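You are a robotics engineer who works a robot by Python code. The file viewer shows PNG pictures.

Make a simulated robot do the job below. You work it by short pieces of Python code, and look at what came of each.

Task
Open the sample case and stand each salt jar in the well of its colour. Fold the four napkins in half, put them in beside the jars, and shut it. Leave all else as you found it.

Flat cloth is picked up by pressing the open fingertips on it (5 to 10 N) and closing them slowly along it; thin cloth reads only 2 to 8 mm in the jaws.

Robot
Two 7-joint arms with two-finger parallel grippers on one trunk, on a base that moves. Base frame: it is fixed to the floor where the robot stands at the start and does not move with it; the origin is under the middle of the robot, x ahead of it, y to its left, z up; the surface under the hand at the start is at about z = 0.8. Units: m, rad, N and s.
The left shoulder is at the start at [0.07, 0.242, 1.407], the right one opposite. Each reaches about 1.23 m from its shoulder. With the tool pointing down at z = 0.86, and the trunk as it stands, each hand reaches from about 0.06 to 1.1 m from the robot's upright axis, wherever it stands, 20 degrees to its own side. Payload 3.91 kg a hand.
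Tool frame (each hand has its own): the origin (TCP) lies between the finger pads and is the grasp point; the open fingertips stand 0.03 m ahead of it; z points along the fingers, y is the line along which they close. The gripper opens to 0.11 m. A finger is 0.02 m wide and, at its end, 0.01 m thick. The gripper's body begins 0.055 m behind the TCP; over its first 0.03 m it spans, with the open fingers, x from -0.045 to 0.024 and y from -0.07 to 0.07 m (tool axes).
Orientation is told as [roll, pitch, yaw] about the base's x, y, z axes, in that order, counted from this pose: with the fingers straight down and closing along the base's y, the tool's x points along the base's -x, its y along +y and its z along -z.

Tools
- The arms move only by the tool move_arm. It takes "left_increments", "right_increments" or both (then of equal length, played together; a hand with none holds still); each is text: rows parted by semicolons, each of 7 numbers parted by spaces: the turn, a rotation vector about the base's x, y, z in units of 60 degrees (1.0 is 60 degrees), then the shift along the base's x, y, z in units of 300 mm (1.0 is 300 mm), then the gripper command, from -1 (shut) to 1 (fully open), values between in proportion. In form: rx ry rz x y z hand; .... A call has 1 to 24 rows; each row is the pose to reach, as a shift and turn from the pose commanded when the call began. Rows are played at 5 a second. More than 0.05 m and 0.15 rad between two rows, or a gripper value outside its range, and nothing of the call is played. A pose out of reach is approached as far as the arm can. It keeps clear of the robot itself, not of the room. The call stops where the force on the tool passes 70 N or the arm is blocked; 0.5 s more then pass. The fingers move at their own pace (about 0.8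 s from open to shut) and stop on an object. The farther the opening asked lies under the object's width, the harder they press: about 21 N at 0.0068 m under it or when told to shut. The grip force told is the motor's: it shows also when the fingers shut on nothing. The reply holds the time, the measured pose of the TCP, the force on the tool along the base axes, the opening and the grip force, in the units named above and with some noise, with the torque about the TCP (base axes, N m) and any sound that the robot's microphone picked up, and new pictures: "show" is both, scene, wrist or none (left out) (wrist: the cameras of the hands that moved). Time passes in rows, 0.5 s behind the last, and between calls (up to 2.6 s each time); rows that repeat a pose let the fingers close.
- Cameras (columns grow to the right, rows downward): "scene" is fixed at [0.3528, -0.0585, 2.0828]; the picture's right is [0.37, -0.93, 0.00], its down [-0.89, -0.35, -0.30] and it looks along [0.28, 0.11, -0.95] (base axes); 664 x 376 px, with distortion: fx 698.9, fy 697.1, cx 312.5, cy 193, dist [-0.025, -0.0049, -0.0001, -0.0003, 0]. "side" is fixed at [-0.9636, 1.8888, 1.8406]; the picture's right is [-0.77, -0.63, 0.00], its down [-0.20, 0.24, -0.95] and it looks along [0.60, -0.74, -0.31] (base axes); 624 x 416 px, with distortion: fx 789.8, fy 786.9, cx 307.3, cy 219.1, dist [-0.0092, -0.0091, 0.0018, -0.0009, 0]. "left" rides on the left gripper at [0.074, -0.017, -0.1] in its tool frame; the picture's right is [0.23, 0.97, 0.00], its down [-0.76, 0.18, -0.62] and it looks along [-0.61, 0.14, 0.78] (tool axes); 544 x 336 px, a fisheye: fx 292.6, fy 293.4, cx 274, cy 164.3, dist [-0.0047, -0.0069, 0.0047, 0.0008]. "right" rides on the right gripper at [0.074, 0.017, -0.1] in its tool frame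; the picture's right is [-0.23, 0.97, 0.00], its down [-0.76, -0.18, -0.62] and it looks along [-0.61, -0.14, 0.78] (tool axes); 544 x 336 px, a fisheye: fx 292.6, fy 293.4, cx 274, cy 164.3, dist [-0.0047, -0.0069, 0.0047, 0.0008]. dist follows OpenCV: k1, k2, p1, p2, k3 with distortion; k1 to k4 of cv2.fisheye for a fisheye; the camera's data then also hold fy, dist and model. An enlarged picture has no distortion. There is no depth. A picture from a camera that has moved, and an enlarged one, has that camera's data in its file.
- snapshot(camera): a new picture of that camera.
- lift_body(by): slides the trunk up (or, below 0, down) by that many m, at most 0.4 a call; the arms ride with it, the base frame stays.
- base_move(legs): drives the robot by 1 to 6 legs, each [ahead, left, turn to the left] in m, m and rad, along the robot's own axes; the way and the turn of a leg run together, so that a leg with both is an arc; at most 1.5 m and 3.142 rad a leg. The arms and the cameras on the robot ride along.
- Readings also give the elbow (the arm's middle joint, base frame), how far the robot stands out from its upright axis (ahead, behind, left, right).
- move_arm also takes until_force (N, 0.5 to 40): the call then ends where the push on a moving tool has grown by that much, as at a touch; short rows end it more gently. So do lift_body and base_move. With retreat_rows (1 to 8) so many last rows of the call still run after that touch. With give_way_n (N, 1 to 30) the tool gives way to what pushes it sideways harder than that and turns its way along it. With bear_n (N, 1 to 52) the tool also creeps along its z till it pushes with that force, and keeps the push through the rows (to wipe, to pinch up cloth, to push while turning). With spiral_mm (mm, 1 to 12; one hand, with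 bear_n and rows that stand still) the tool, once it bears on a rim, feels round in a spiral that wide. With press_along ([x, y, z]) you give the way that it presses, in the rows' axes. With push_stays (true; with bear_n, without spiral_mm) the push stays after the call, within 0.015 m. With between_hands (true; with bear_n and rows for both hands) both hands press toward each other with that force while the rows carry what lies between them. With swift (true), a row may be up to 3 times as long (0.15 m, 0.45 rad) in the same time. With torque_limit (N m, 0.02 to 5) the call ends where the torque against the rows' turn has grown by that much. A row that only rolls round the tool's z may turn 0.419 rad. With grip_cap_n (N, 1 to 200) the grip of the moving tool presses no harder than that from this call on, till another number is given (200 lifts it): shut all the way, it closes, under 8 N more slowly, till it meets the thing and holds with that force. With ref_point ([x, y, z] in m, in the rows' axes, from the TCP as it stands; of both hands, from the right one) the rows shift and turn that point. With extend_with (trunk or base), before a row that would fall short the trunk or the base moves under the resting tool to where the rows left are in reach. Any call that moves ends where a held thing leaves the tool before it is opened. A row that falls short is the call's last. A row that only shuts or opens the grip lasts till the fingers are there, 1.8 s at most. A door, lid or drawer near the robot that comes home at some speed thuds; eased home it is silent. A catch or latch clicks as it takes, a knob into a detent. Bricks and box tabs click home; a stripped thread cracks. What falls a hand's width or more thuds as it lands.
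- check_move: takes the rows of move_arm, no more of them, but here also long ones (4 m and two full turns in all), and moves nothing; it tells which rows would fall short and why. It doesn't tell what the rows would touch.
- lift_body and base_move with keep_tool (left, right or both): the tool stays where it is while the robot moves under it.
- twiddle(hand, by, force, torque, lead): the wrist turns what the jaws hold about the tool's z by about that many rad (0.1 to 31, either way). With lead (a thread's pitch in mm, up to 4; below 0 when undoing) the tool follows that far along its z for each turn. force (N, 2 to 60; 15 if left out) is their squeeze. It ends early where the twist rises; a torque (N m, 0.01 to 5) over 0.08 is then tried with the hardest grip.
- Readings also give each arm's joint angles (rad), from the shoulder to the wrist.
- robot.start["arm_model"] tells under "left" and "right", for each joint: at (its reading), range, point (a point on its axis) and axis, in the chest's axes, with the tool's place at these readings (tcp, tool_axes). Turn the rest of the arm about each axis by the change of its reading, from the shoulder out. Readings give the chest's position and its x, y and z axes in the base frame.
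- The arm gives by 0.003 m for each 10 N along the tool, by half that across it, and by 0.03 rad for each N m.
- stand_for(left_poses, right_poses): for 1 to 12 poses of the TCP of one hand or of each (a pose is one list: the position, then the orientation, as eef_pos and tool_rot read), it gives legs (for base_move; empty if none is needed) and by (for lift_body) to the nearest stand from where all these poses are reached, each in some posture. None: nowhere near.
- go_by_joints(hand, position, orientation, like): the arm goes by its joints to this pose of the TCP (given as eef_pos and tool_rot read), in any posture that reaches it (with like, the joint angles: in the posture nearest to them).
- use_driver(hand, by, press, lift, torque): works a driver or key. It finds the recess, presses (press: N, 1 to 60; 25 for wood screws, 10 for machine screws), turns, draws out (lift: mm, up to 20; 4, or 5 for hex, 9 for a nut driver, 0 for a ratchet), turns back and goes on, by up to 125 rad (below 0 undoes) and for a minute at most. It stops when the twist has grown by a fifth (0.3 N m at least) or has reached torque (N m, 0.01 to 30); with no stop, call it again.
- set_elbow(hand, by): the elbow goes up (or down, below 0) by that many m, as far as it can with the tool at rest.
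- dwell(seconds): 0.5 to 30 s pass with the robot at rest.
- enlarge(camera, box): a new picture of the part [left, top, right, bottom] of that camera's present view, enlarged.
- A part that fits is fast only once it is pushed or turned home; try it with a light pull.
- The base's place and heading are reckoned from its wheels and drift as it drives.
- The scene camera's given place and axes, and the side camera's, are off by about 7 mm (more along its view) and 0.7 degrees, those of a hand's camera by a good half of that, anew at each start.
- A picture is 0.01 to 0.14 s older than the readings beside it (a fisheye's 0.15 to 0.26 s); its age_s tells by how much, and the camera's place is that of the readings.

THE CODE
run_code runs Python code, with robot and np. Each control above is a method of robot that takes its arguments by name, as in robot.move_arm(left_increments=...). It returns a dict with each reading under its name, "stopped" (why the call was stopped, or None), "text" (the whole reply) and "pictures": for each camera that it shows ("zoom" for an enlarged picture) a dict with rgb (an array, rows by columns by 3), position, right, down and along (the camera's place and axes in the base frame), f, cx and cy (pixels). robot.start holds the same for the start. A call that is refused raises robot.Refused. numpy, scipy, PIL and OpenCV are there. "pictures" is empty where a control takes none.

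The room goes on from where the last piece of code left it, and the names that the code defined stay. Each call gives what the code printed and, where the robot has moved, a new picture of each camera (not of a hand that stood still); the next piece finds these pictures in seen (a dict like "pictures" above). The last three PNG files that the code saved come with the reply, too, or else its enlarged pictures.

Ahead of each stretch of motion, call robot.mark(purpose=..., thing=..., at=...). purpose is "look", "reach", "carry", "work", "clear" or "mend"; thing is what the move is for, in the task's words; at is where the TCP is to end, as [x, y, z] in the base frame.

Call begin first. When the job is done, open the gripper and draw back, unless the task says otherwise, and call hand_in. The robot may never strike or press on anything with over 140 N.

Request:
begin()

```text
The code runs in /workdir/runs/start0.
t: 0.0
left_eef_pos: [0.8316, 0.2552, 1.0178]
left_tool_rot: [0.0, 0.002, 0.0]
left_force: [0.0, 0.0, 0.0]
left_ft_torque: [0.0, 0.0, 0.0]
left_grip_width: 0.1099
left_grip_force: 0.1
left_joint angles: [0.838, 0.637, -0.834, 1.609, 0.991, -1.792, 0.686]
left_elbow: [0.422, 0.542, 1.124]
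right_eef_pos: [0.7129, -0.2999, 0.9888]
right_tool_rot: [0.0, 0.002, 0.0]
right_force: [0.0, 0.0, 0.0]
right_ft_torque: [0.0, 0.0, 0.0]
right_grip_width: 0.1099
right_grip_force: 0.0
right_joint angles: [0.424, 0.557, -0.382, 1.885, 0.723, -2.009, 0.539]
right_elbow: [0.293, -0.517, 0.996]
trunk travel left (down, up): [-0.852, 0.088]
robot x, y, heading: [0.0022, 0.0024, -0.001]
stands out: [0.89, 0.27, 0.64, 0.61]
chest position: [0.0129, 0.0, 1.4063]
chest axes: [[1.0, 0.0, -0.0091], [0.0, 1.0, 0.0], [0.0091, 0.0, 1.0]]
at 0 s; pictures: scene, right, left, side
```

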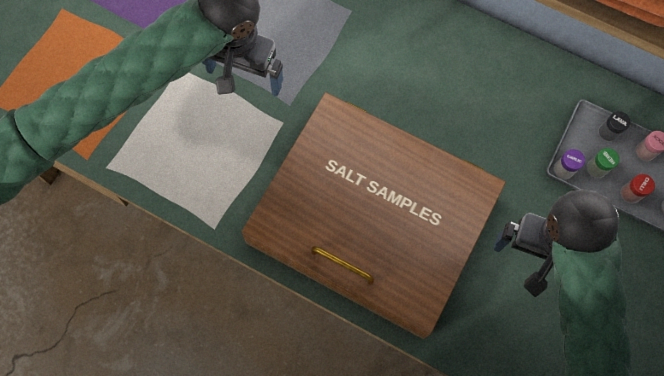

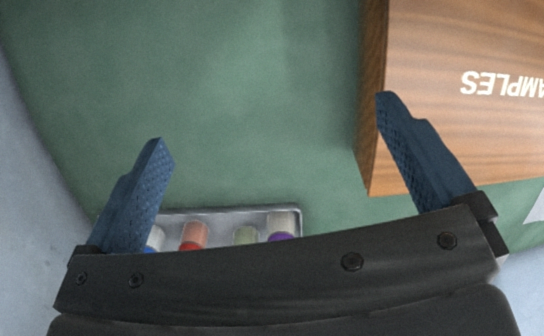

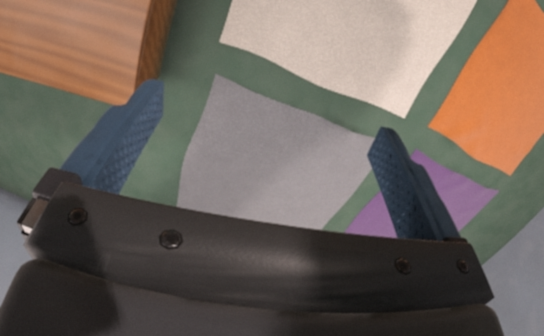

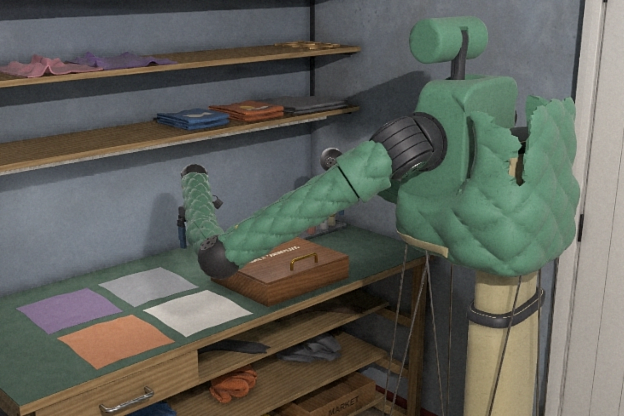

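```python
import cv2, json
from PIL import Image
print(robot.start.keys())
for k,v in robot.start['pictures'].items():
    print(k,{a:(b if a!='rgb' else b.shape) for a,b in v.items()})
print(robot.start['arm_model'])
z1=robot.enlarge(camera='scene',box=[230,80,520,350])
z2=robot.enlarge(camera='scene',box=[520,80,664,240])
z3=robot.enlarge(camera='side',box=[190,200,390,320])
print({a:(b if a!='rgb' else b.shape) for a,b in z1['pictures']['zoom'].items()})
```

```text
dict_keys(['stopped', 'text', 't', 'left_eef_pos', 'left_tool_rot', 'left_force', 'left_ft_torque', 'left_grip_width', 'left_grip_force', 'left_joint angles', 'left_elbow', 'right_eef_pos', 'right_tool_rot', 'right_force', 'right_ft_torque', 'right_grip_width', 'right_grip_force', 'right_joint angles', 'right_elbow', 'trunk travel left (down, up)', 'robot x, y, heading', 'stands out', 'chest position', 'chest axes', 'pictures', 'arm_model'])
scene {'position': array([ 0.3528, -0.0585,  2.0828]), 'right': array([ 0.3656, -0.9308,  0.    ]), 'down': array([-0.8876, -0.3486, -0.301 ]), 'along': array([ 0.2802,  0.1101, -0.9536]), 'f': 698.9, 'cx': 312.5, 'cy': 193.0, 'fy': 697.1, 'dist': array([-0.025 , -0.0049, -0.0001, -0.0003,  0.    ]), 'model': 'radial', 'age_s': 0.091, 'rgb': (376, 664, 3)}
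right {'position': array([ 0.64  , -0.2835,  1.089 ]), 'right': array([ 2.291e-01,  9.735e-01, -9.000e-04]), 'down': array([ 0.7634, -0.1791,  0.6206]), 'along': array([ 0.6039, -0.1428, -0.7842]), 'f': 292.6, 'cx': 274.0, 'cy': 164.3, 'fy': 293.4, 'dist': array([-0.0047, -0.0069,  0.0047,  0.0008]), 'model': 'fisheye', 'age_s': 0.225, 'rgb': (336, 544, 3)}
left {'position': array([0.7576, 0.2383, 1.1178]), 'right': array([-0.2255,  0.9743,  0.0015]), 'down': array([0.7643, 0.176 , 0.6202]), 'along': array([ 0.6041,  0.1411, -0.7844]), 'f': 292.6, 'cx': 274.0, 'cy': 164.3, 'fy': 293.4, 'dist': array([-0.0047, -0.0069,  0.0047,  0.0008]), 'model': 'fisheye', 'age_s': 0.249, 'rgb': (336, 544, 3)}
side {'position': array([-0.9636,  1.8888,  1.8406]), 'right': array([-0.7743, -0.6328,  0.    ]), 'down': array([-0.1964,  0.2404, -0.9506]), 'along': array([ 0.6015, -0.7361, -0.3104]), 'f': 789.8, 'cx': 307.3, 'cy': 219.1, 'fy': 786.9, 'dist': array([-0.0092, -0.0091,  0.0018, -0.0009,  0.    ]), 'model': 'radial', 'age_s': 0.086, 'rgb': (416, 624, 3)}
{'left': {'at': [0.83706, 0.63774, -0.83409, 1.61007, 0.99135, -1.7921, 0.68574], 'range': [[-1.15192, 2.96706], [-0.40143, 2.56563], [-2.56563, 2.56563], [0.03491, 2.51327], [-2.86234, 2.86234], [-2.00713, 2.00713], [-3.00197, 3.00197]], 'point': [[0.0571, 0.1559, 0.0013], [0.0571, 0.2425, 0.0013], [0.1547, 0.3391, -0.0851], [0.4113, 0.5424, -0.2789], [0.5547, 0.4649, -0.2613], [0.8098, 0.2552, -0.1828], [0.8107, 0.2552, -0.2378]], 'axis': [[0.0, -1.0, 0.0], [0.6628, 0.0, 0.7488], [-0.6016, -0.5954, 0.5325], [-0.1914, -0.5398, -0.8198], [-0.7514, 0.618, -0.2315], [-0.6332, -0.7739, -0.0105], [-0.0162, -0.0003, 0.9999]], 'slides': [False, False, False, False, False, False, False], 'tcp': [0.8128, 0.2552, -0.3727], 'tool_axes': [[-0.9999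, 0.0001, -0.0162], [0.0001, 1.0, 0.0003], [0.0162, 0.0003, -0.9999]]}, 'right': {'at': [0.42359, 0.55711, -0.3824, 1.88478, 0.72326, -2.00957, 0.53896], 'range': [[-1.15192, 2.96706], [-0.40143, 2.56563], [-2.56563, 2.56563], [0.03491, 2.51327], [-2.86234, 2.86234], [-2.00713, 2.00713], [-3.00197, 3.00197]], 'point': [[0.0571, -0.1559, 0.0013], [0.0571, -0.2425, 0.0013], [0.1149, -0.3283, -0.1237], [0.284, -0.5167, -0.4076], [0.4301, -0.4575, -0.3625], [0.6915, -0.2999, -0.2139], [0.6924, -0.2999, -0.2689]], 'axis': [[0.0, -1.0, 0.0], [-0.9078, 0.0, -0.4194], [0.356, -0.5287, -0.7705], [0.133, -0.7875, 0.6018], [0.7699, 0.4645, 0.4377], [0.5128, -0.8585, 0.009], [0.0168, -0.0004, -0.9999]], 'slides': [False, False, False, False, False, False, False], 'tcp': [0.6947, -0.2999, -0.4039], 'tool_axes': [[-0.9999, 0.0004, -0.0168], [0.0004, 1.0, -0.0004], [0.0168, -0.0004, -0.9999]]}}
{'position': array([ 0.3528, -0.0585,  2.0828]), 'right': array([ 0.3656, -0.9308,  0.    ]), 'down': array([-0.8876, -0.3486, -0.301 ]), 'along': array([ 0.2802,  0.1101, -0.9536]), 'f': 969.1, 'cx': 244.7, 'cy': 157.4, 'age_s': 0.091, 'rgb': (377, 664, 3)}
at 0 s; pictures: 002_zoom.png, 003_zoom.png, 004_zoom.png
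```

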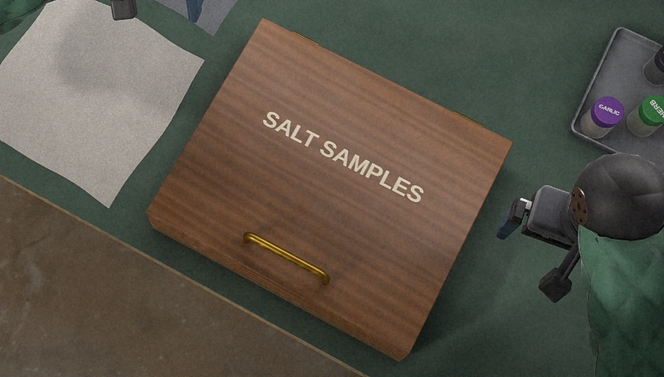

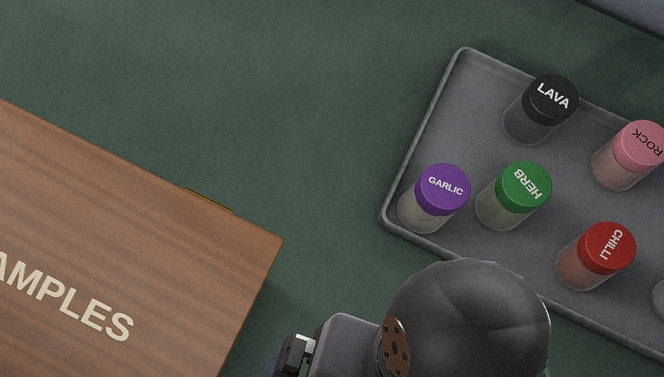

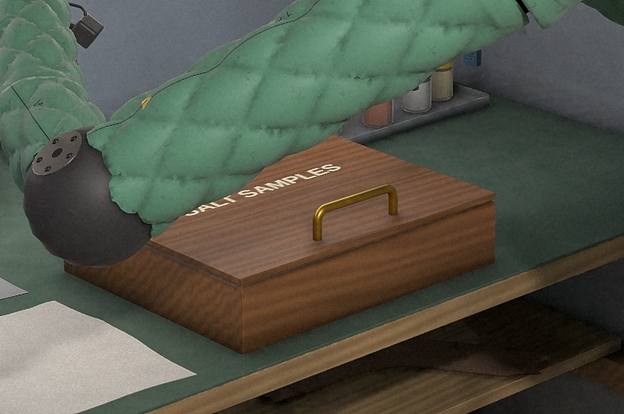

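```python
def ray(p,u,v):
    f=p['f']; fy=p.get('fy',f)
    K=np.array([[f,0,p['cx']],[0,fy,p['cy']],[0,0,1.]])
    pt=np.array([[[u,v]]],float)
    m=p.get('model')
    if m=='fisheye':
        n=cv2.fisheye.undistortPoints(pt,K,np.array(p['dist'],float))[0,0]
    elif m=='radial':
        n=cv2.undistortPoints(pt,K,np.array(p['dist'],float))[0,0]
    else:
        n=np.array([(u-p['cx'])/f,(v-p['cy'])/fy])
    d=n[0]*np.array(p['right'])+n[1]*np.array(p['down'])+np.array(p['along'])
    return np.array(p['position']),d/np.linalg.norm(d)
def onz(p,u,v,z):
    o,d=ray(p,u,v); return o+d*(z-o[2])/d[2]
def proj(p,X):
    X=np.array(X,float)-np.array(p['position'])
    c=np.array([X@p['right'],X@p['down'],X@p['along']])
    f=p['f']; fy=p.get('fy',f)
    K=np.array([[f,0,p['cx']],[0,fy,p['cy']],[0,0,1.]])
    m=p.get('model')
    if m=='fisheye':
        return cv2.fisheye.projectPoints(c.reshape(1,1,3),np.zeros(3),np.zeros(3),K,np.array(p['dist'],float))[0].ravel()
    if m=='radial':
        return cv2.projectPoints(c.reshape(1,1,3),np.zeros(3),np.zeros(3),K,np.array(p['dist'],float))[0].ravel()
    return np.array([f*c[0]/c[2]+p['cx'],fy*c[1]/c[2]+p['cy']])
def tri(*obs):
    A=np.zeros((3,3));b=np.zeros(3);R=[]
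    for p,u,v in obs:
        o,d=ray(p,u,v);M=np.eye(3)-np.outer(d,d);A+=M;b+=M@o;R.append((o,M))
    X=np.linalg.solve(A,b)
    return X,[round(float(np.linalg.norm(M@(X-o))),4) for o,M in R]
np.set_printoptions(precision=4,suppress=True)
def zoom(cam,box):
    return robot.enlarge(camera=cam,box=box)['pictures']['zoom']
S0=robot.start['pictures']
Z1=z1['pictures']['zoom'];Z2=z2['pictures']['zoom'];Z3=z3['pictures']['zoom']
Za=zoom('scene',[290,235,400,297])
Zb=zoom('side',[255,235,359,305])
Zc=zoom('side',[0,240,270,400])
```

```text
at 0 s; pictures: 005_zoom.png, 006_zoom.png, 007_zoom.png
```

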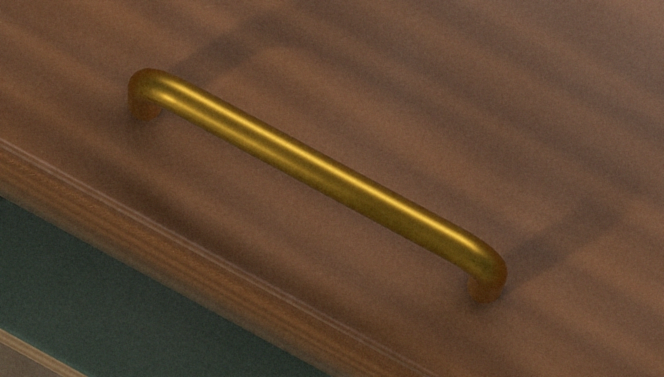

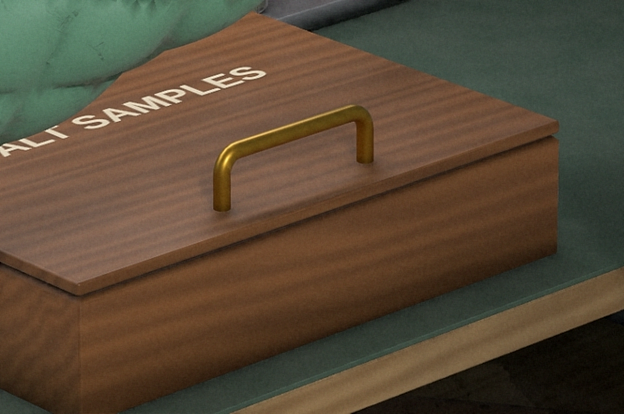

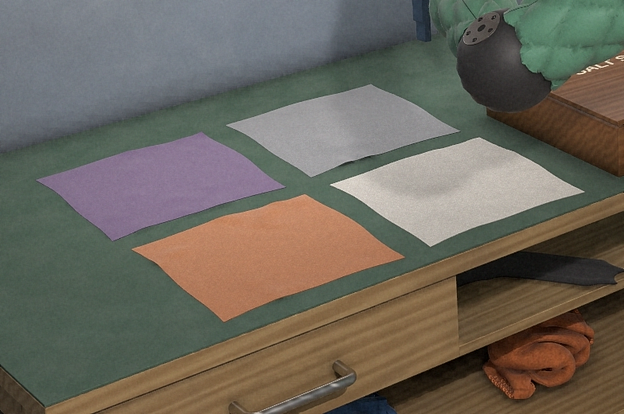

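```python
print('handle foot L',tri((Za,146,112),(Zb,222,208)))
print('handle foot R',tri((Za,486,296),(Zb,365,161)))
print('handle top mid',tri((Za,322,170),(Zb,293,130)))
print('lid FL',tri((Z1,147,210),(Zb,79,283)))
print('lid FR',tri((Z1,408,353),(Zb,558,122)))
print('lid BR',tri((Z1,513,142),(Zb,254,12)))
print('box FL bottom',tri((Z1,152,226),(Z3,243,353)))
print('white front right',tri((Z1,109,208),(Zc,584,192)))
print('white back right',tri((Z1,204,60),(Zc,478,138)))
print('white front left',tri((S0['scene'],107,167),(Zc,431,247)))
print('grey front right',tri((Z1,213,36),(Zc,459,131)))
print('grey back right',tri((S0['scene'],351,12),(Zc,371,84)))
print('orange front right',tri((S0['scene'],88,159),(Zc,405,257)))
print('orange back right',tri((S0['scene'],63,9),(Zc,132,249)))
for n,(u,v) in dict(FL=(147,210),FR=(408,353),BR=(513,142),BL=(263,18)).items():
    print(n,onz(Z1,u,v,0.88))
```

```text
handle foot L (array([0.6088, 0.0398, 0.8693]), [0.0037, 0.0037])
handle foot R (array([ 0.5948, -0.0717,  0.8675]), [0.0042, 0.0042])
handle top mid (array([ 0.6042, -0.016 ,  0.9009]), [0.003, 0.003])
lid FL (array([0.5983, 0.1739, 0.8705]), [0.0018, 0.0018])
lid FR (array([ 0.5506, -0.1972,  0.8657]), [0.0032, 0.0032])
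lid BR (array([ 0.8506, -0.2493,  0.8578]), [0.0144, 0.0144])
box FL bottom (array([0.5969, 0.1746, 0.7884]), [0.0023, 0.0023])
white front right (array([0.5999, 0.2408, 0.787 ]), [0.0035, 0.0035])
white back right (array([0.8512, 0.201 , 0.7857]), [0.0011, 0.0011])
white front left (array([0.6366, 0.4883, 0.789 ]), [0.0018, 0.0018])
grey front right (array([0.8902, 0.2025, 0.7869]), [0.0006, 0.0006])
grey back right (array([1.1367, 0.1613, 0.7881]), [0.0019, 0.0019])
orange front right (array([0.6379, 0.5304, 0.7909]), [0.0022, 0.0022])
orange back right (array([0.9222, 0.7354, 0.7915]), [0.0013, 0.0013])
FL [0.5948 0.1709 0.88  ]
FR [ 0.5457 -0.1974  0.88  ]
BR [ 0.8542 -0.2386  0.88  ]
BL [0.9009 0.13   0.88  ]
at 0 s; pictures: none, as the robot has not moved
```

```python
Zd=zoom('scene',[460,0,664,116])
Ze=zoom('side',[140,70,380,230])
Zf=zoom('side',[280,195,370,255])
```

```text
at 0 s; pictures: 008_zoom.png, 009_zoom.png, 010_zoom.png
```

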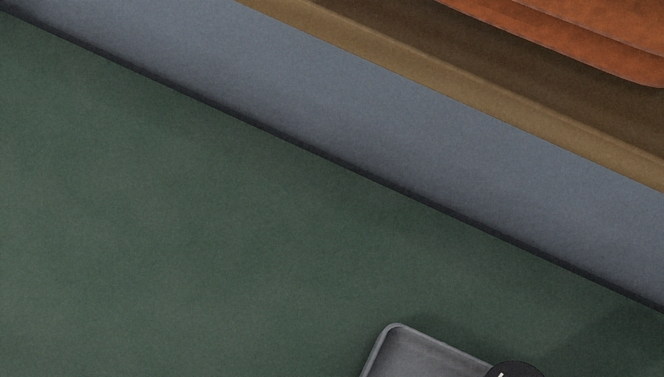

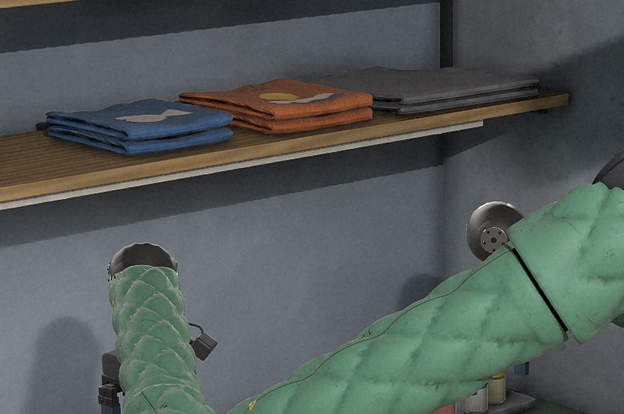

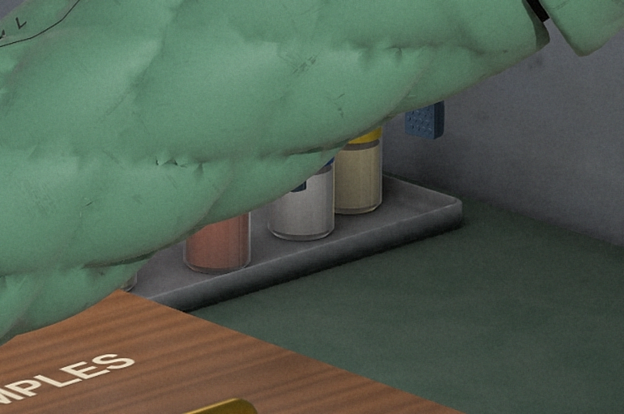

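```python
def plane(p,a,b):
    o,d1=ray(p,*a);_,d2=ray(p,*b);n=np.cross(d1,d2);return o,n/np.linalg.norm(n)
def line2(P1,P2,ys):
    out=[]
    for y in ys:
        A=np.array([P1[1],P2[1],[0,1,0]]);b=np.array([P1[0]@P1[1],P2[0]@P2[1],y]);out.append(np.linalg.solve(A,b))
    return np.array(out)
print('shelf lower edge',line2(plane(Zd,(237,0),(663,192)),plane(Ze,(0,201),(568,104)),[-0.6,-0.3,0,0.3,0.6,0.9]))
print('shelf end',[ (z,onz(Ze,568,104,z)) for z in (1.25,1.3)])
print('table back',onz(Zd,0,12,0.788),onz(Zd,663,315,0.788))
print('table front',onz(Z1,0,175,0.788),onz(Z1,365,375,0.788))
print('tray',onz(Z2,380,218,0.803),onz(Z2,463,45,0.803),onz(Zf,463,203,0.803))
for n,(u,v) in dict(garlic=(446,187),herb=(527,183),lava=(554,96),rock=(646,143),chilli=(610,245)).items():
    print(n,onz(Z2,u,v,0.865))
for n,(u,v) in dict(red=(217,262),blue=(301,230),yel=(355,205)).items():
    print(n,onz(Zf,u,v,0.792))
print(tri((Z2,583,267),(Zf,217,262)))
print('right wall',onz(Zf,623,243,0.788),onz(Zf,470,192,0.788))
for n,(u,v) in dict(p1=(37,181),p2=(200,132),p3=(285,187),p4=(113,240),o1=(132,249),o2=(305,194),o3=(405,257),o4=(224,321),g1=(226,126),g2=(371,84),g3=(459,131),g4=(310,178),w1=(331,185),w2=(478,138),w3=(584,192),w4=(431,247)).items():
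    print(n,onz(Zc,u,v,0.788))
```

```text
shelf lower edge [[ 0.8972 -0.6     1.2697]
 [ 0.933  -0.3     1.2723]
 [ 0.9687  0.      1.2749]
 [ 1.0044  0.3     1.2775]
 [ 1.0401  0.6     1.2801]
 [ 1.0758  0.9     1.2828]]
shelf end [(1.25, array([ 0.9452, -0.7927,  1.25  ])), (1.3, array([ 0.7836, -0.5656,  1.3   ]))]
table back [ 1.2452 -0.0446  0.788 ] [ 1.1883 -0.5049  0.788 ]
table front [0.5847 0.3989 0.788 ] [ 0.5129 -0.1647  0.788 ]
tray [ 0.9341 -0.3189  0.803 ] [ 1.1128 -0.3426  0.803 ] [ 0.874  -0.6203  0.803 ]
garlic [ 0.9505 -0.3481  0.865 ]
herb [ 0.9774 -0.4073  0.865 ]
lava [ 1.0588 -0.4091  0.865 ]
rock [ 1.0458 -0.4878  0.865 ]
chilli [ 0.9504 -0.4809  0.865 ]
red [ 0.9405 -0.4665  0.792 ]
blue [ 0.9384 -0.5441  0.792 ]
yel [ 0.9422 -0.6022  0.792 ]
(array([ 0.9642, -0.4944,  0.7795]), [0.0009, 0.0009])
right wall [ 0.7813 -0.6564  0.788 ] [ 0.91   -0.6765  0.788 ]
p1 [1.2107 0.6937 0.788 ]
p2 [1.1808 0.4474 0.788 ]
p3 [0.9303 0.4898 0.788 ]
p4 [0.9715 0.7319 0.788 ]
o1 [0.9306 0.7314 0.788 ]
o2 [0.8912 0.4869 0.788 ]
o3 [0.6452 0.5268 0.788 ]
o4 [0.6858 0.7717 0.788 ]
g1 [1.17   0.4093 0.788 ]
g2 [1.1338 0.1617 0.788 ]
g3 [0.8892 0.2042 0.788 ]
g4 [0.9272 0.4492 0.788 ]
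w1 [0.8867 0.4458 0.788 ]
w2 [0.8487 0.2047 0.788 ]
w3 [0.6025 0.2428 0.788 ]
w4 [0.6406 0.4871 0.788 ]
at 0 s; pictures: none, as the robot has not moved
```

```python
L1=zoom('left',[0,0,272,168])
L2=zoom('left',[272,20,544,210])
R1=zoom('right',[272,60,544,240])
```

```text
at 0 s; pictures: 011_zoom.png, 012_zoom.png, 013_zoom.png
```

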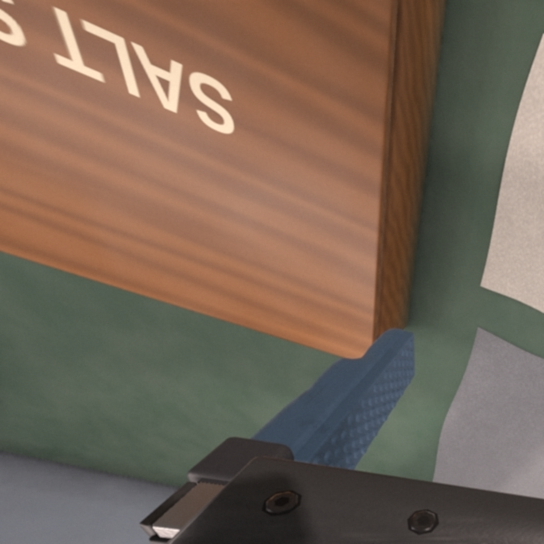

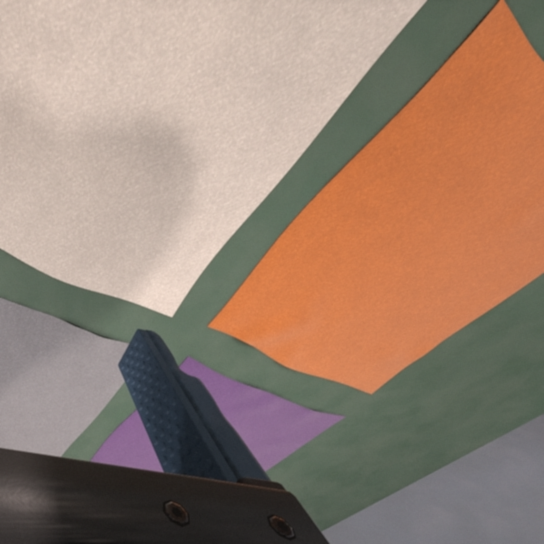

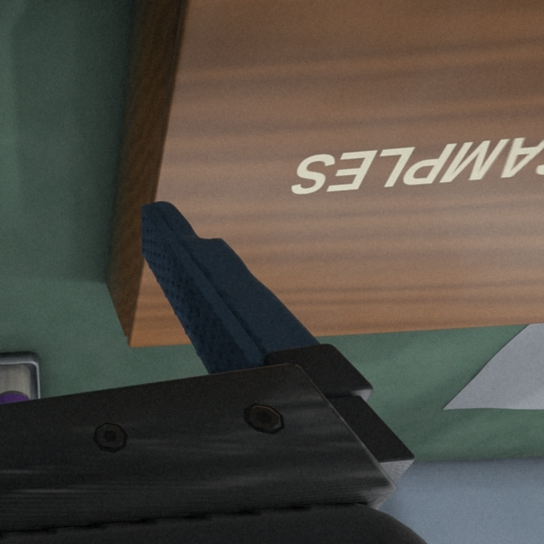

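```python
F1=zoom('scene',[195,40,335,120])
F2=zoom('scene',[440,160,580,270])
F3=zoom('side',[150,190,254,260])
for n,p in (('F1',F1),('F3',F3)):
    for s in (-1,1):
        print(n,s,proj(p,[0.8316,0.2552+s*0.06,0.9878]))
for n,p in (('F2',F2),('Zf',Zf)):
    for s in (-1,1):
        print(n,s,proj(p,[0.7129,-0.2999+s*0.06,0.9588]))
```

```text
F1 -1 [388.9033 220.6353]
F1 1 [ 91.0463 113.812 ]
F3 -1 [360.4028 263.5966]
F3 1 [199.0585 320.4565]
F2 -1 [517.6964 370.9453]
F2 1 [277.6382 281.7709]
Zf -1 [420.7157 107.6126]
Zf 1 [283.2679 160.7349]
at 0 s; pictures: 014_zoom.png, 015_zoom.png, 016_zoom.png
```

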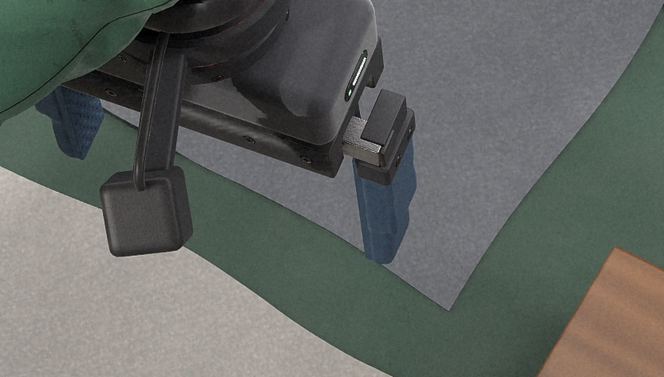

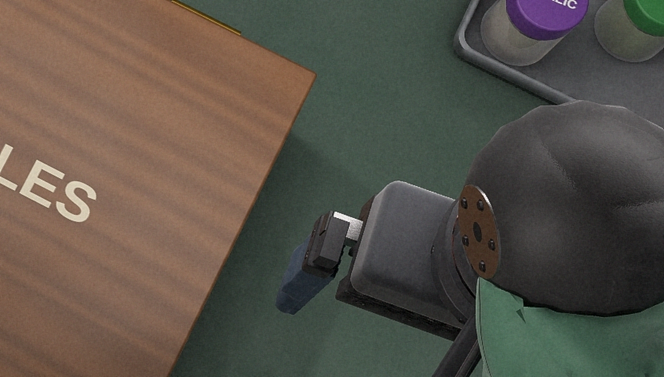

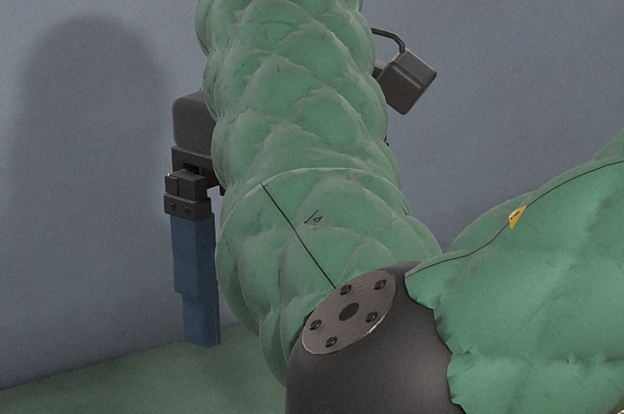

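```python
from scipy.optimize import least_squares
from scipy.spatial.transform import Rotation as Rot
R0=np.diag([-1.,1.,-1.])
def Rtool(rpy): return Rot.from_euler('xyz',rpy).as_matrix()@R0
def rpy_of(R): return Rot.from_matrix(R@R0.T).as_euler('xyz')
CAMTOOL={'left':np.array([[0.2255,0.9743,0],[-0.7633,0.176,-0.6215],[-0.6055,0.1411,0.7832]]),}
CAL={k:np.zeros(6) for k in ('scene','side','left','right')}
def fix(p,cam,Rt=None,c=None):
    # corrected copy of a picture's camera data; hand cameras: error is fixed in the tool frame Rt
    c=CAL[cam] if c is None else c
    B=np.eye(3) if Rt is None else Rt
    dR=Rot.from_rotvec(B@c[3:]).as_matrix()
    q=dict(p); q['position']=np.array(p['position'])+B@c[:3]
    for k in ('right','down','along'): q[k]=dR@np.array(p[k])
    return q
RL0=Rtool(robot.start['left_tool_rot']);RR0=Rtool(robot.start['right_tool_rot'])
PL0=np.array(robot.start['left_eef_pos']);PR0=np.array(robot.start['right_eef_pos'])
tl=lambda *a:PL0+RL0@np.array(a); tr=lambda *a:PR0+RR0@np.array(a)
OBS=[] # (pic,cam,Rt,u,v,point name or xyz,sigma rad)
def ob(p,cam,Rt,u,v,pt,s=None):
    OBS.append((p,cam,Rt,u,v,pt,s or {'scene':0.0008,'side':0.0007}.get(cam,0.003)))
ob(F1,'scene',None,377,261,tl(.01,-.06,.03));ob(F1,'scene',None,72,156,tl(.01,.06,.03));ob(F2,'scene',None,285,311,tr(.01,.06,.03))
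ob(F3,'side',None,206,347,tl(.01,.065,.03));ob(F3,'side',None,185,341,tl(-.01,.065,.03))
ob(Zf,'side',None,436,139,tr(.01,-.055,.03));ob(Zf,'side',None,406,133,tr(-.01,-.055,.03))
ob(L1,'left',RL0,413,333,tl(.01,-.055,.03),.008);ob(L1,'left',RL0,414,374,tl(-.01,-.055,.03),.008)
ob(L2,'left',RL0,138,330,tl(.01,.055,.03),.008);ob(L2,'left',RL0,119,366,tl(-.01,.055,.03),.008)
ob(R1,'right',RR0,143,205,tr(.01,.055,.03),.008);ob(R1,'right',RR0,142,250,tr(-.01,.055,.03),.008)
for n,uv in dict(p1=(37,181),p2=(200,132),p3=(285,187),p4=(113,240),o1=(132,249),o2=(305,194),o3=(405,257),o4=(224,321),g1=(226,126),g2=(371,84),g3=(459,131),g4=(310,178),w1=(331,185),w2=(478,138),w3=(584,192),w4=(431,247)).items():
    ob(Zc,'side',None,*uv,'T'+n)
for n,p,uv in (('w3',Z1,(109,208)),('w2',Z1,(204,60)),('w4',S0['scene'],(107,167)),('g3',F1,(450,310)),('g2',S0['scene'],(351,12)),('o3',S0['scene'],(88,159)),('o1',S0['scene'],(63,9))):
    ob(p,'scene',None,*uv,'T'+n,0.0012)
for n,p,uv in (('w2',L1,(481,287)),('g3',L1,(478,327)),('w1',L2,(172,317)),('o2',L2,(209,326)),('o1',L2,(372,393)),('o3',L2,(529,0)),('p3',L2,(188,357)),('p4',L2,(345,416))):
    ob(p,'left',RL0,*uv,'T'+n)
ob(R1,'right',RR0,443,408,'Tg2')
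ob(Za,'scene',None,146,112,'hL');ob(Zb,'side',None,222,208,'hL');ob(Za,'scene',None,486,296,'hR');ob(Zb,'side',None,365,161,'hR')
ob(Za,'scene',None,322,170,'hM',.002);ob(Zb,'side',None,293,130,'hM',.001)
ob(Z1,'scene',None,147,210,'FL');ob(Zb,'side',None,79,283,'FL');ob(Z1,'scene',None,408,353,'FR');ob(Zb,'side',None,558,122,'FR')
ob(F2,'scene',None,315,73,'BR');ob(R1,'right',RR0,129,346,'BR')
ob(F1,'scene',None,616,247,'BL');ob(L1,'left',RL0,370,363,'BL',.005)
ob(Z3,'side',None,243,353,'TFLb');ob(Z1,'scene',None,152,226,'TFLb',.002)
def nproj(p,u,v):
    o,d=ray(p,u,v); return d
def BA(OBS,verbose=True):
    names=sorted({o[5] for o in OBS if isinstance(o[5],str)})
    X0={}
    for n in names:
        L=[(o[0],o[3],o[4]) for o in OBS if isinstance(o[5],str) and o[5]==n]
        X0[n]=onz(*L[0],0.788) if (n[0]=='T' or len(L)<2) else tri(*L)[0]
    cams=list(CAL); rays=[ray(o[0],o[3],o[4]) for o in OBS]
    def unpack(x):
        return {c:x[6*i:6*i+6] for i,c in enumerate(cams)},x[24],{n:x[25+3*i:28+3*i] for i,n in enumerate(names)}
    def res(x):
        C,zt,P=unpack(x);r=[]
        for (p,cam,Rt,u,v,pt,s),(o,d) in zip(OBS,rays):
            B=np.eye(3) if Rt is None else Rt;c=C[cam]
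            o2=o+B@c[:3];w=B@c[3:];d2=d+np.cross(w,d)
            X=P[pt] if isinstance(pt,str) else pt
            e=(X-o2)/np.linalg.norm(X-o2);r+=list(np.cross(e,d2)/s)
        for c in cams:
            k=1 if c in('scene','side') else .55
            r+=list(C[c][:3]/(.006*k))+list(C[c][3:]/(.009*k))
        for n in names:
            if n[0]=='T': r.append((P[n][2]-zt)/.001)
        return np.array(r)
    x=np.concatenate([np.zeros(24),[.788]]+[X0[n] for n in names])
    s=least_squares(res,x,loss='soft_l1');C,zt,P=unpack(s.x)
    r=res(s.x)[:3*len(OBS)].reshape(-1,3)
    if verbose:
        print('zt',zt);[print(c,C[c]) for c in cams]
        print('big',[(o[1],o[5] if isinstance(o[5],str) else 'tip',round(float(np.linalg.norm(e)),1)) for o,e in zip(OBS,r) if np.linalg.norm(e)>2])
    return C,zt,P
C,zt,P=BA(OBS);CAL.update(C)
for n in P: print(n,P[n])
```

```text
zt 0.7997212135730216
scene [ 0.0031  0.0019 -0.012   0.0058 -0.0048 -0.0091]
side [ 0.0001  0.0004  0.0009 -0.0035 -0.0027  0.0007]
left [-0.0041  0.0009  0.0064  0.0006 -0.008  -0.0028]
right [ 0.0023  0.0026  0.0024 -0.0003  0.0038 -0.004 ]
big [('left', 'To3', 6.9)]
BL [0.9073 0.1326 0.8808]
BR [ 0.8582 -0.2324  0.8796]
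FL [0.6029 0.1749 0.8831]
FR [ 0.5509 -0.1887  0.8822]
TFLb [0.602  0.1752 0.8   ]
Tg1 [1.1741 0.4074 0.7997]
Tg2 [1.1382 0.1606 0.8   ]
Tg3 [0.8929 0.2016 0.7997]
Tg4 [0.9299 0.4482 0.7997]
To1 [0.9314 0.7306 0.7995]
To2 [0.893  0.4867 0.7998]
To3 [0.6462 0.5292 0.8004]
To4 [0.6856 0.7722 0.7997]
Tp1 [1.2128 0.6928 0.7997]
Tp2 [1.1847 0.4456 0.7997]
Tp3 [0.9333 0.488  0.7995]
Tp4 [0.9711 0.7318 0.7996]
Tw1 [0.8919 0.4442 0.7997]
Tw2 [0.8548 0.2006 0.7995]
Tw3 [0.6051 0.2411 0.7996]
Tw4 [0.6444 0.4858 0.7995]
hL [0.6106 0.0425 0.8833]
hM [ 0.6059 -0.0119  0.9153]
hR [ 0.5952 -0.0668  0.8827]
at 0 s; pictures: none, as the robot has not moved
```

```python
fs=lambda p:fix(p,'scene'); fd=lambda p:fix(p,'side')
print('shelf lower edge',line2(plane(fs(Zd),(237,0),(663,192)),plane(fd(Ze),(0,201),(568,104)),[-0.6,-0.3,0,0.3,0.6]))
print('table back',onz(fs(Zd),0,12,0.8),onz(fs(Zd),663,315,0.8))
print('table front',onz(fs(Z1),0,175,0.8),onz(fs(Z1),365,375,0.8))
for n,(u,v) in dict(garlic=(446,187),herb=(527,183),lava=(554,96),rock=(646,143),chilli=(610,245)).items():
    print(n,onz(fs(Z2),u,v,0.87))
AM=robot.start['arm_model']
def FK(h,q):
    m=AM[h];R=np.eye(3);t=np.zeros(3);pts=[]
    for i in range(7):
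        p=np.array(m['point'][i]);a=np.array(m['axis'][i]);pts.append(R@p+t)
        Ri=Rot.from_rotvec(a/np.linalg.norm(a)*(q[i]-m['at'][i])).as_matrix()
        t=R@(p-Ri@p)+t;R=R@Ri
    return R@np.array(m['tcp'])+t,R@np.array(m['tool_axes']).T,pts
def IK(h,pos,R,q0,base=(0,0,0),cz=1.4063):
    Rb=Rot.from_euler('z',base[2]).as_matrix();c=np.array([base[0],base[1],0])+Rb@np.array([0.0129,0,cz])
    Rc=Rb@np.array(robot.start['chest axes']).T
    rg=np.array(AM[h]['range']);q0=np.clip(q0,rg[:,0]+1e-3,rg[:,1]-1e-3)
    def f(q):
        p,Rq,_=FK(h,q)
        return np.concatenate([(Rc@p+c-pos)*100,Rot.from_matrix(Rc@Rq@R.T).as_rotvec()*30,(q-q0)*0.1])
    s=least_squares(f,q0,bounds=(rg[:,0],rg[:,1]));p,Rq,pts=FK(h,s.x)
    return s.x,np.linalg.norm(s.fun[:6])/100,Rc@pts[3]+c,Rc@pts[5]+c
yawc=np.radians(-8.0);eu=np.array([np.cos(yawc),np.sin(yawc),0]);ev=np.array([-np.sin(yawc),np.cos(yawc),0]);ez=np.array([0,0,1.])
H=(P['BL']+P['BR'])/2+0.002*eu;H[2]=0.875
def Rlid(th): return Rot.from_rotvec(ev*th).as_matrix()
tilt=np.radians(28)
zt_=-ev*np.cos(tilt)-ez*np.sin(tilt); xt_=-ev*np.sin(tilt)+ez*np.cos(tilt); Rg=np.array([xt_,np.cross(zt_,xt_),zt_]).T
G=P['hL'].copy();G[2]=0.912
print('H',H,'G',G,rpy_of(Rg))
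for base in [(0.16,0.10,-0.12),(0.16,0.05,0)]:
  q=np.array(robot.start['left_joint angles'])
  for s in np.linspace(0,1,6):
    Rm=Rot.from_rotvec(Rot.from_matrix(Rg@RL0.T).as_rotvec()*s).as_matrix()@RL0
    q,e,el,w=IK('left',PL0+(G-PL0)*s,Rm,q,base)
  for th in np.radians([0,20,40,60,80,95,110]):
    q,e,el,w=IK('left',H+Rlid(th)@(G-H),Rlid(th)@Rg,q,base)
    print(round(np.degrees(th)),q.round(2),round(e,4),el.round(3),w.round(3))
```

```text
shelf lower edge [[ 0.873  -0.6     1.2913]
 [ 0.9149 -0.3     1.2913]
 [ 0.9568  0.      1.2914]
 [ 0.9987  0.3     1.2914]
 [ 1.0406  0.6     1.2915]]
table back [ 1.2408 -0.0437  0.8   ] [ 1.1788 -0.4954  0.8   ]
table front [0.5943 0.3988 0.8   ] [ 0.5182 -0.1549  0.8   ]
garlic [ 0.9488 -0.3409  0.87  ]
herb [ 0.9747 -0.3995  0.87  ]
lava [ 1.0554 -0.4022  0.87  ]
rock [ 1.0414 -0.4795  0.87  ]
chilli [ 0.9472 -0.4717  0.87  ]
H [ 0.8848 -0.0501  0.875 ] G [0.6106 0.0425 0.912 ] [0.     1.0821 1.4312]
0 [-0.12  0.38 -0.44  2.14  1.2  -1.24  2.11] 0.0 [0.254 0.518 0.898] [0.634 0.209 1.001]
20 [ 0.06  0.36 -0.42  2.17  1.37 -1.45  2.56] 0.0 [0.341 0.498 0.898] [0.694 0.2   1.091]
40 [ 0.25  0.31 -0.4   2.07  1.59 -1.57  2.95] 0.0 [0.439 0.463 0.913] [0.78  0.188 1.154]
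60 [ 0.8   0.66 -1.    1.86  2.23 -1.12  3.  ] 0.0 [0.628 0.598 1.112] [0.883 0.174 1.184]
80 [ 1.08  0.62 -1.29  1.58  2.67 -1.17  3.  ] 0.0 [0.701 0.567 1.2  ] [0.99  0.159 1.177]
95 [ 1.15  0.52 -1.39  1.31  2.86 -1.31  3.  ] 0.0262 [0.732 0.513 1.215] [1.066 0.148 1.14 ]
110 [ 1.11  0.34 -1.32  0.92  2.86 -1.55  3.  ] 0.0844 [0.746 0.419 1.185] [1.143 0.133 1.078]
0 [-0.07  0.38 -0.47  2.11  1.27 -1.31  2.05] 0.0 [0.226 0.479 0.898] [0.634 0.209 1.001]
20 [ 0.1   0.36 -0.46  2.13  1.43 -1.51  2.51] 0.0 [0.315 0.467 0.901] [0.694 0.2   1.091]
40 [ 0.3   0.3  -0.45  2.03  1.64 -1.63  2.91] 0.0 [0.416 0.438 0.919] [0.78  0.188 1.154]
60 [ 0.79  0.57 -0.97  1.81  2.2  -1.25  3.  ] 0.0 [0.58  0.561 1.091] [0.883 0.174 1.184]
80 [ 1.1   0.54 -1.31  1.52  2.66 -1.26  3.  ] 0.0 [0.665 0.539 1.197] [0.99  0.159 1.177]
95 [ 1.18  0.43 -1.43  1.24  2.86 -1.4   3.  ] 0.0253 [0.702 0.482 1.22 ] [1.066 0.148 1.141]
110 [ 1.16  0.21 -1.37  0.8   2.86 -1.66  3.  ] 0.0825 [0.724 0.371 1.197] [1.148 0.133 1.08 ]
at 0 s; pictures: none, as the robot has not moved
```

```python
def onplane(p,u,v,pt,n):
    o,d=ray(p,u,v);return o+d*((np.array(pt)-o)@n)/(d@n)
tb=np.array([1.2408,-0.0437,0.8])
for gap in (0.0,0.02,0.04): print('corner',onplane(fd(Ze),443,200,tb+gap*eu,eu),'shelf end',onplane(fd(Ze),568,104,[0.9568,0,0],eu))
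print('table right',onz(fd(Zf),623,243,0.8),onz(fd(Zf),470,192,0.8))
tilt=np.radians(35)
zt_=-ev*np.cos(tilt)-ez*np.sin(tilt); xt_=-(-ev*np.sin(tilt)+ez*np.cos(tilt)); Rg=np.array([xt_,np.cross(zt_,xt_),zt_]).T
hm=(P['hL']+P['hR'])/2;hm[2]=0.915
G=hm+0.05*ev+0.007*ez
print('G',G,rpy_of(Rg))
for base in [(0.16,0.10,-0.12)]:
  q=np.array(robot.start['left_joint angles'])
  for s in np.linspace(0,1,6):
    Rm=Rot.from_rotvec(Rot.from_matrix(Rg@RL0.T).as_rotvec()*s).as_matrix()@RL0
    q,e,el,w=IK('left',PL0+(G-PL0)*s,Rm,q,base);print(q.round(2),round(e,4),el.round(3))
  for th in np.radians([0,20,40,60,80,95,110]):
    q,e,el,w=IK('left',H+Rlid(th)@(G-H),Rlid(th)@Rg,q,base)
    E=H+0.184*ev; dl=Rlid(th)@(-eu)
    cl=min(np.linalg.norm(np.cross(E+dl*a-w,(el-w)/np.linalg.norm(el-w))) for a in np.linspace(0,.31,20))
    print(round(np.degrees(th)),q.round(2),round(e,4),el.round(3),w.round(3),'forearm-lid',round(cl,3))
Zg=zoom('side',[330,100,624,416])
```

```text
corner [ 1.1465 -0.7145  1.0916] shelf end [ 0.8624 -0.6718  1.2914]
corner [ 1.1637 -0.7357  1.0855] shelf end [ 0.8624 -0.6718  1.2914]
corner [ 1.1809 -0.757   1.0794] shelf end [ 0.8624 -0.6718  1.2914]
table right [ 0.7902 -0.6646  0.8   ] [ 0.9199 -0.6857  0.8   ]
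G [0.6099 0.0373 0.922 ] [ 0.     -0.9599 -1.7104]
[ 0.62  0.77 -0.79  2.03  1.01 -1.84  1.04] 0.0 [0.558 0.658 1.094]
[ 0.54  0.8  -0.82  2.15  0.95 -1.61  0.81] 0.0 [0.527 0.674 1.082]
[ 0.46  0.83 -0.86  2.22  0.9  -1.36  0.54] 0.0 [0.498 0.685 1.072]
[ 0.41  0.83 -0.91  2.25  0.91 -1.11  0.23] 0.0 [0.476 0.689 1.061]
[ 0.38  0.82 -1.    2.23  1.   -0.9  -0.15] 0.0 [0.468 0.684 1.051]
[ 0.39  0.78 -1.1   2.18  1.19 -0.77 -0.62] 0.0 [0.472 0.666 1.036]
0 [ 0.39  0.78 -1.1   2.18  1.19 -0.77 -0.62] 0.0 [0.472 0.666 1.036] [0.632 0.191 1.031] forearm-lid 0.156
20 [ 0.54  0.75 -1.02  2.18  1.54 -0.98 -0.42] 0.0 [0.53  0.648 1.06 ] [0.701 0.182 1.119] forearm-lid 0.155
40 [ 0.68  0.68 -0.95  2.04  1.88 -1.15 -0.24] 0.0 [0.586 0.611 1.077] [0.797 0.168 1.177] forearm-lid 0.144
60 [ 0.78  0.58 -0.92  1.81  2.15 -1.31 -0.08] 0.0 [0.636 0.56  1.091] [0.906 0.153 1.199] forearm-lid 0.128
80 [ 0.87  0.46 -0.9   1.49  2.36 -1.47  0.07] 0.0 [0.677 0.496 1.103] [1.016 0.137 1.182] forearm-lid 0.112
95 [ 0.93  0.35 -0.91  1.21  2.49 -1.58  0.18] 0.0 [0.702 0.439 1.114] [1.092 0.127 1.145] forearm-lid 0.098
110 [ 0.98  0.22 -0.91  0.87  2.59 -1.72  0.29] 0.0 [0.723 0.368 1.13 ] [1.155 0.118 1.089] forearm-lid 0.079
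at 0 s; pictures: 017_zoom.png
```

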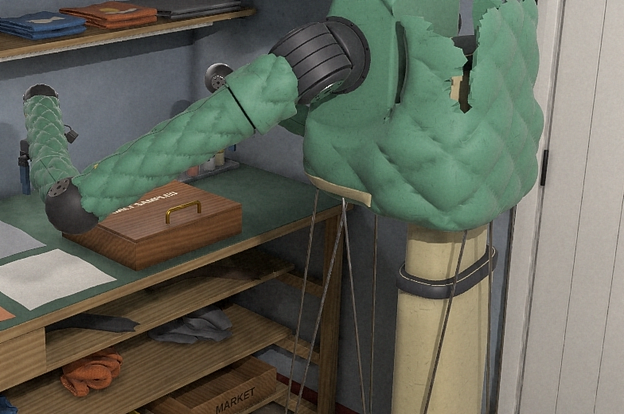

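```python
LAST=dict(robot.start)
def upd(r,show=True):
    for k,v in r.items():
        if k!='pictures': LAST[k]=v
    if show: print(r['text'])
    return r
robot.mark(purpose='reach',thing='sample case',at=[0.8316,0.2552,1.0178])
r=upd(robot.base_move(legs=[[0.161,0.150,-0.12]],keep_tool='left'))
```

```text
t: 5.2
left_eef_pos: [0.8281, 0.2583, 1.0182]
left_tool_rot: [0.003, 0.0, 0.0]
left_force: [0.1, -0.1, 0.1]
left_ft_torque: [0.0, 0.01, 0.0]
left_grip_width: 0.1099
left_grip_force: 0.1
left_joint angles: [0.634, 0.717, -0.813, 2.066, 0.979, -1.883, 1.105]
left_elbow: [0.576, 0.676, 1.079]
right_eef_pos: [0.8391, -0.2399, 0.9892]
right_tool_rot: [0.0, 0.002, -0.12]
right_force: [0.1, -0.1, 0.2]
right_ft_torque: [0.01, 0.02, 0.0]
right_grip_width: 0.1099
right_grip_force: 0.1
right_joint angles: [0.424, 0.557, -0.384, 1.881, 0.724, -2.011, 0.538]
right_elbow: [0.398, -0.405, 0.996]
trunk travel left (down, up): [-0.852, 0.088]
robot x, y, heading: [0.1665, 0.1426, -0.117]
stands out: [0.78, 0.27, 0.67, 0.61]
chest position: [0.1784, 0.1411, 1.4064]
chest axes: [[0.9929, -0.1189, -0.0079], [0.1189, 0.9929, 0.0002], [0.0078, -0.0012, 1.0]]
at 5 s; pictures: scene, right, left, side
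```

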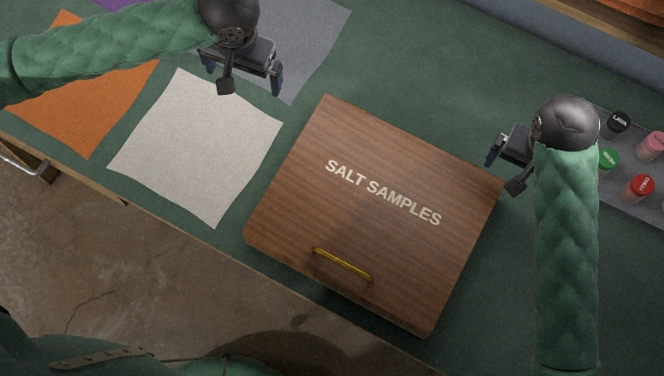

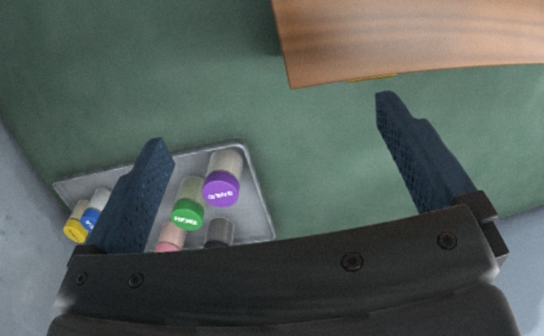

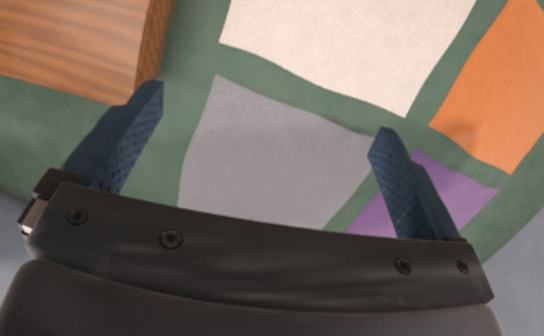

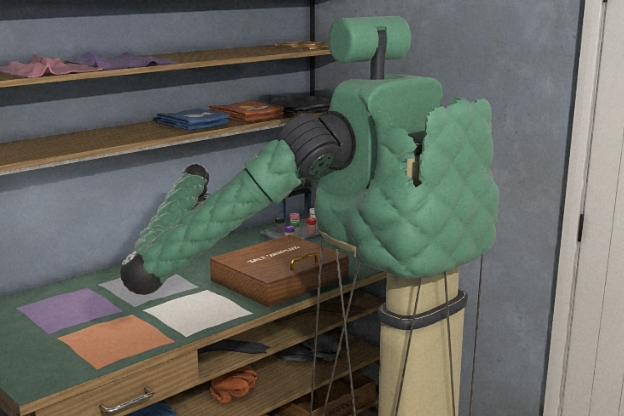

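```python
PL1=np.array(LAST['left_eef_pos']);PR1=np.array(LAST['right_eef_pos']);RL1=Rtool(LAST['left_tool_rot']);RR1=Rtool(LAST['right_tool_rot'])
F1b=zoom('scene',[195,40,335,120])
F2b=zoom('scene',[440,120,580,200])
Sd2=zoom('side',[200,205,350,305])
```

```text
at 5 s; pictures: 020_zoom.png, 021_zoom.png, 022_zoom.png
```

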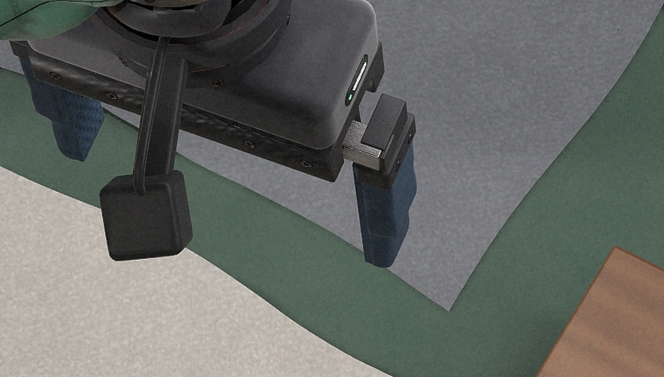

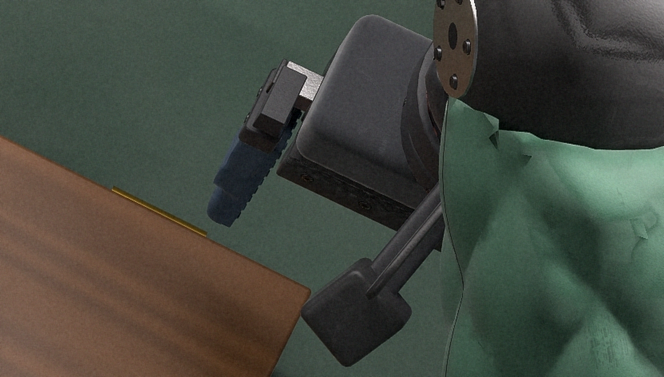

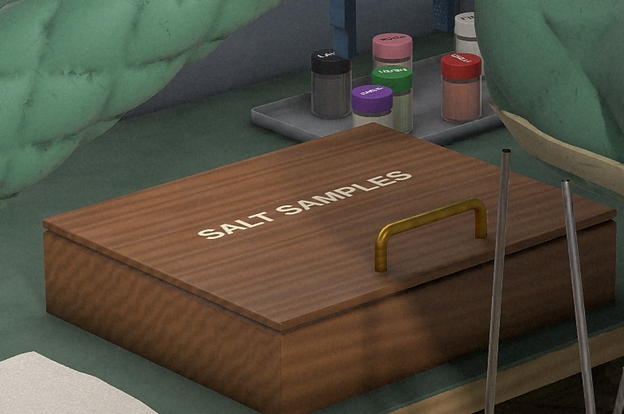

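```python
R2=zoom('right',[260,10,420,130])
R3=zoom('right',[40,120,290,270])
L3=zoom('left',[0,0,272,168])
```

```text
at 5 s; pictures: 023_zoom.png, 024_zoom.png, 025_zoom.png
```

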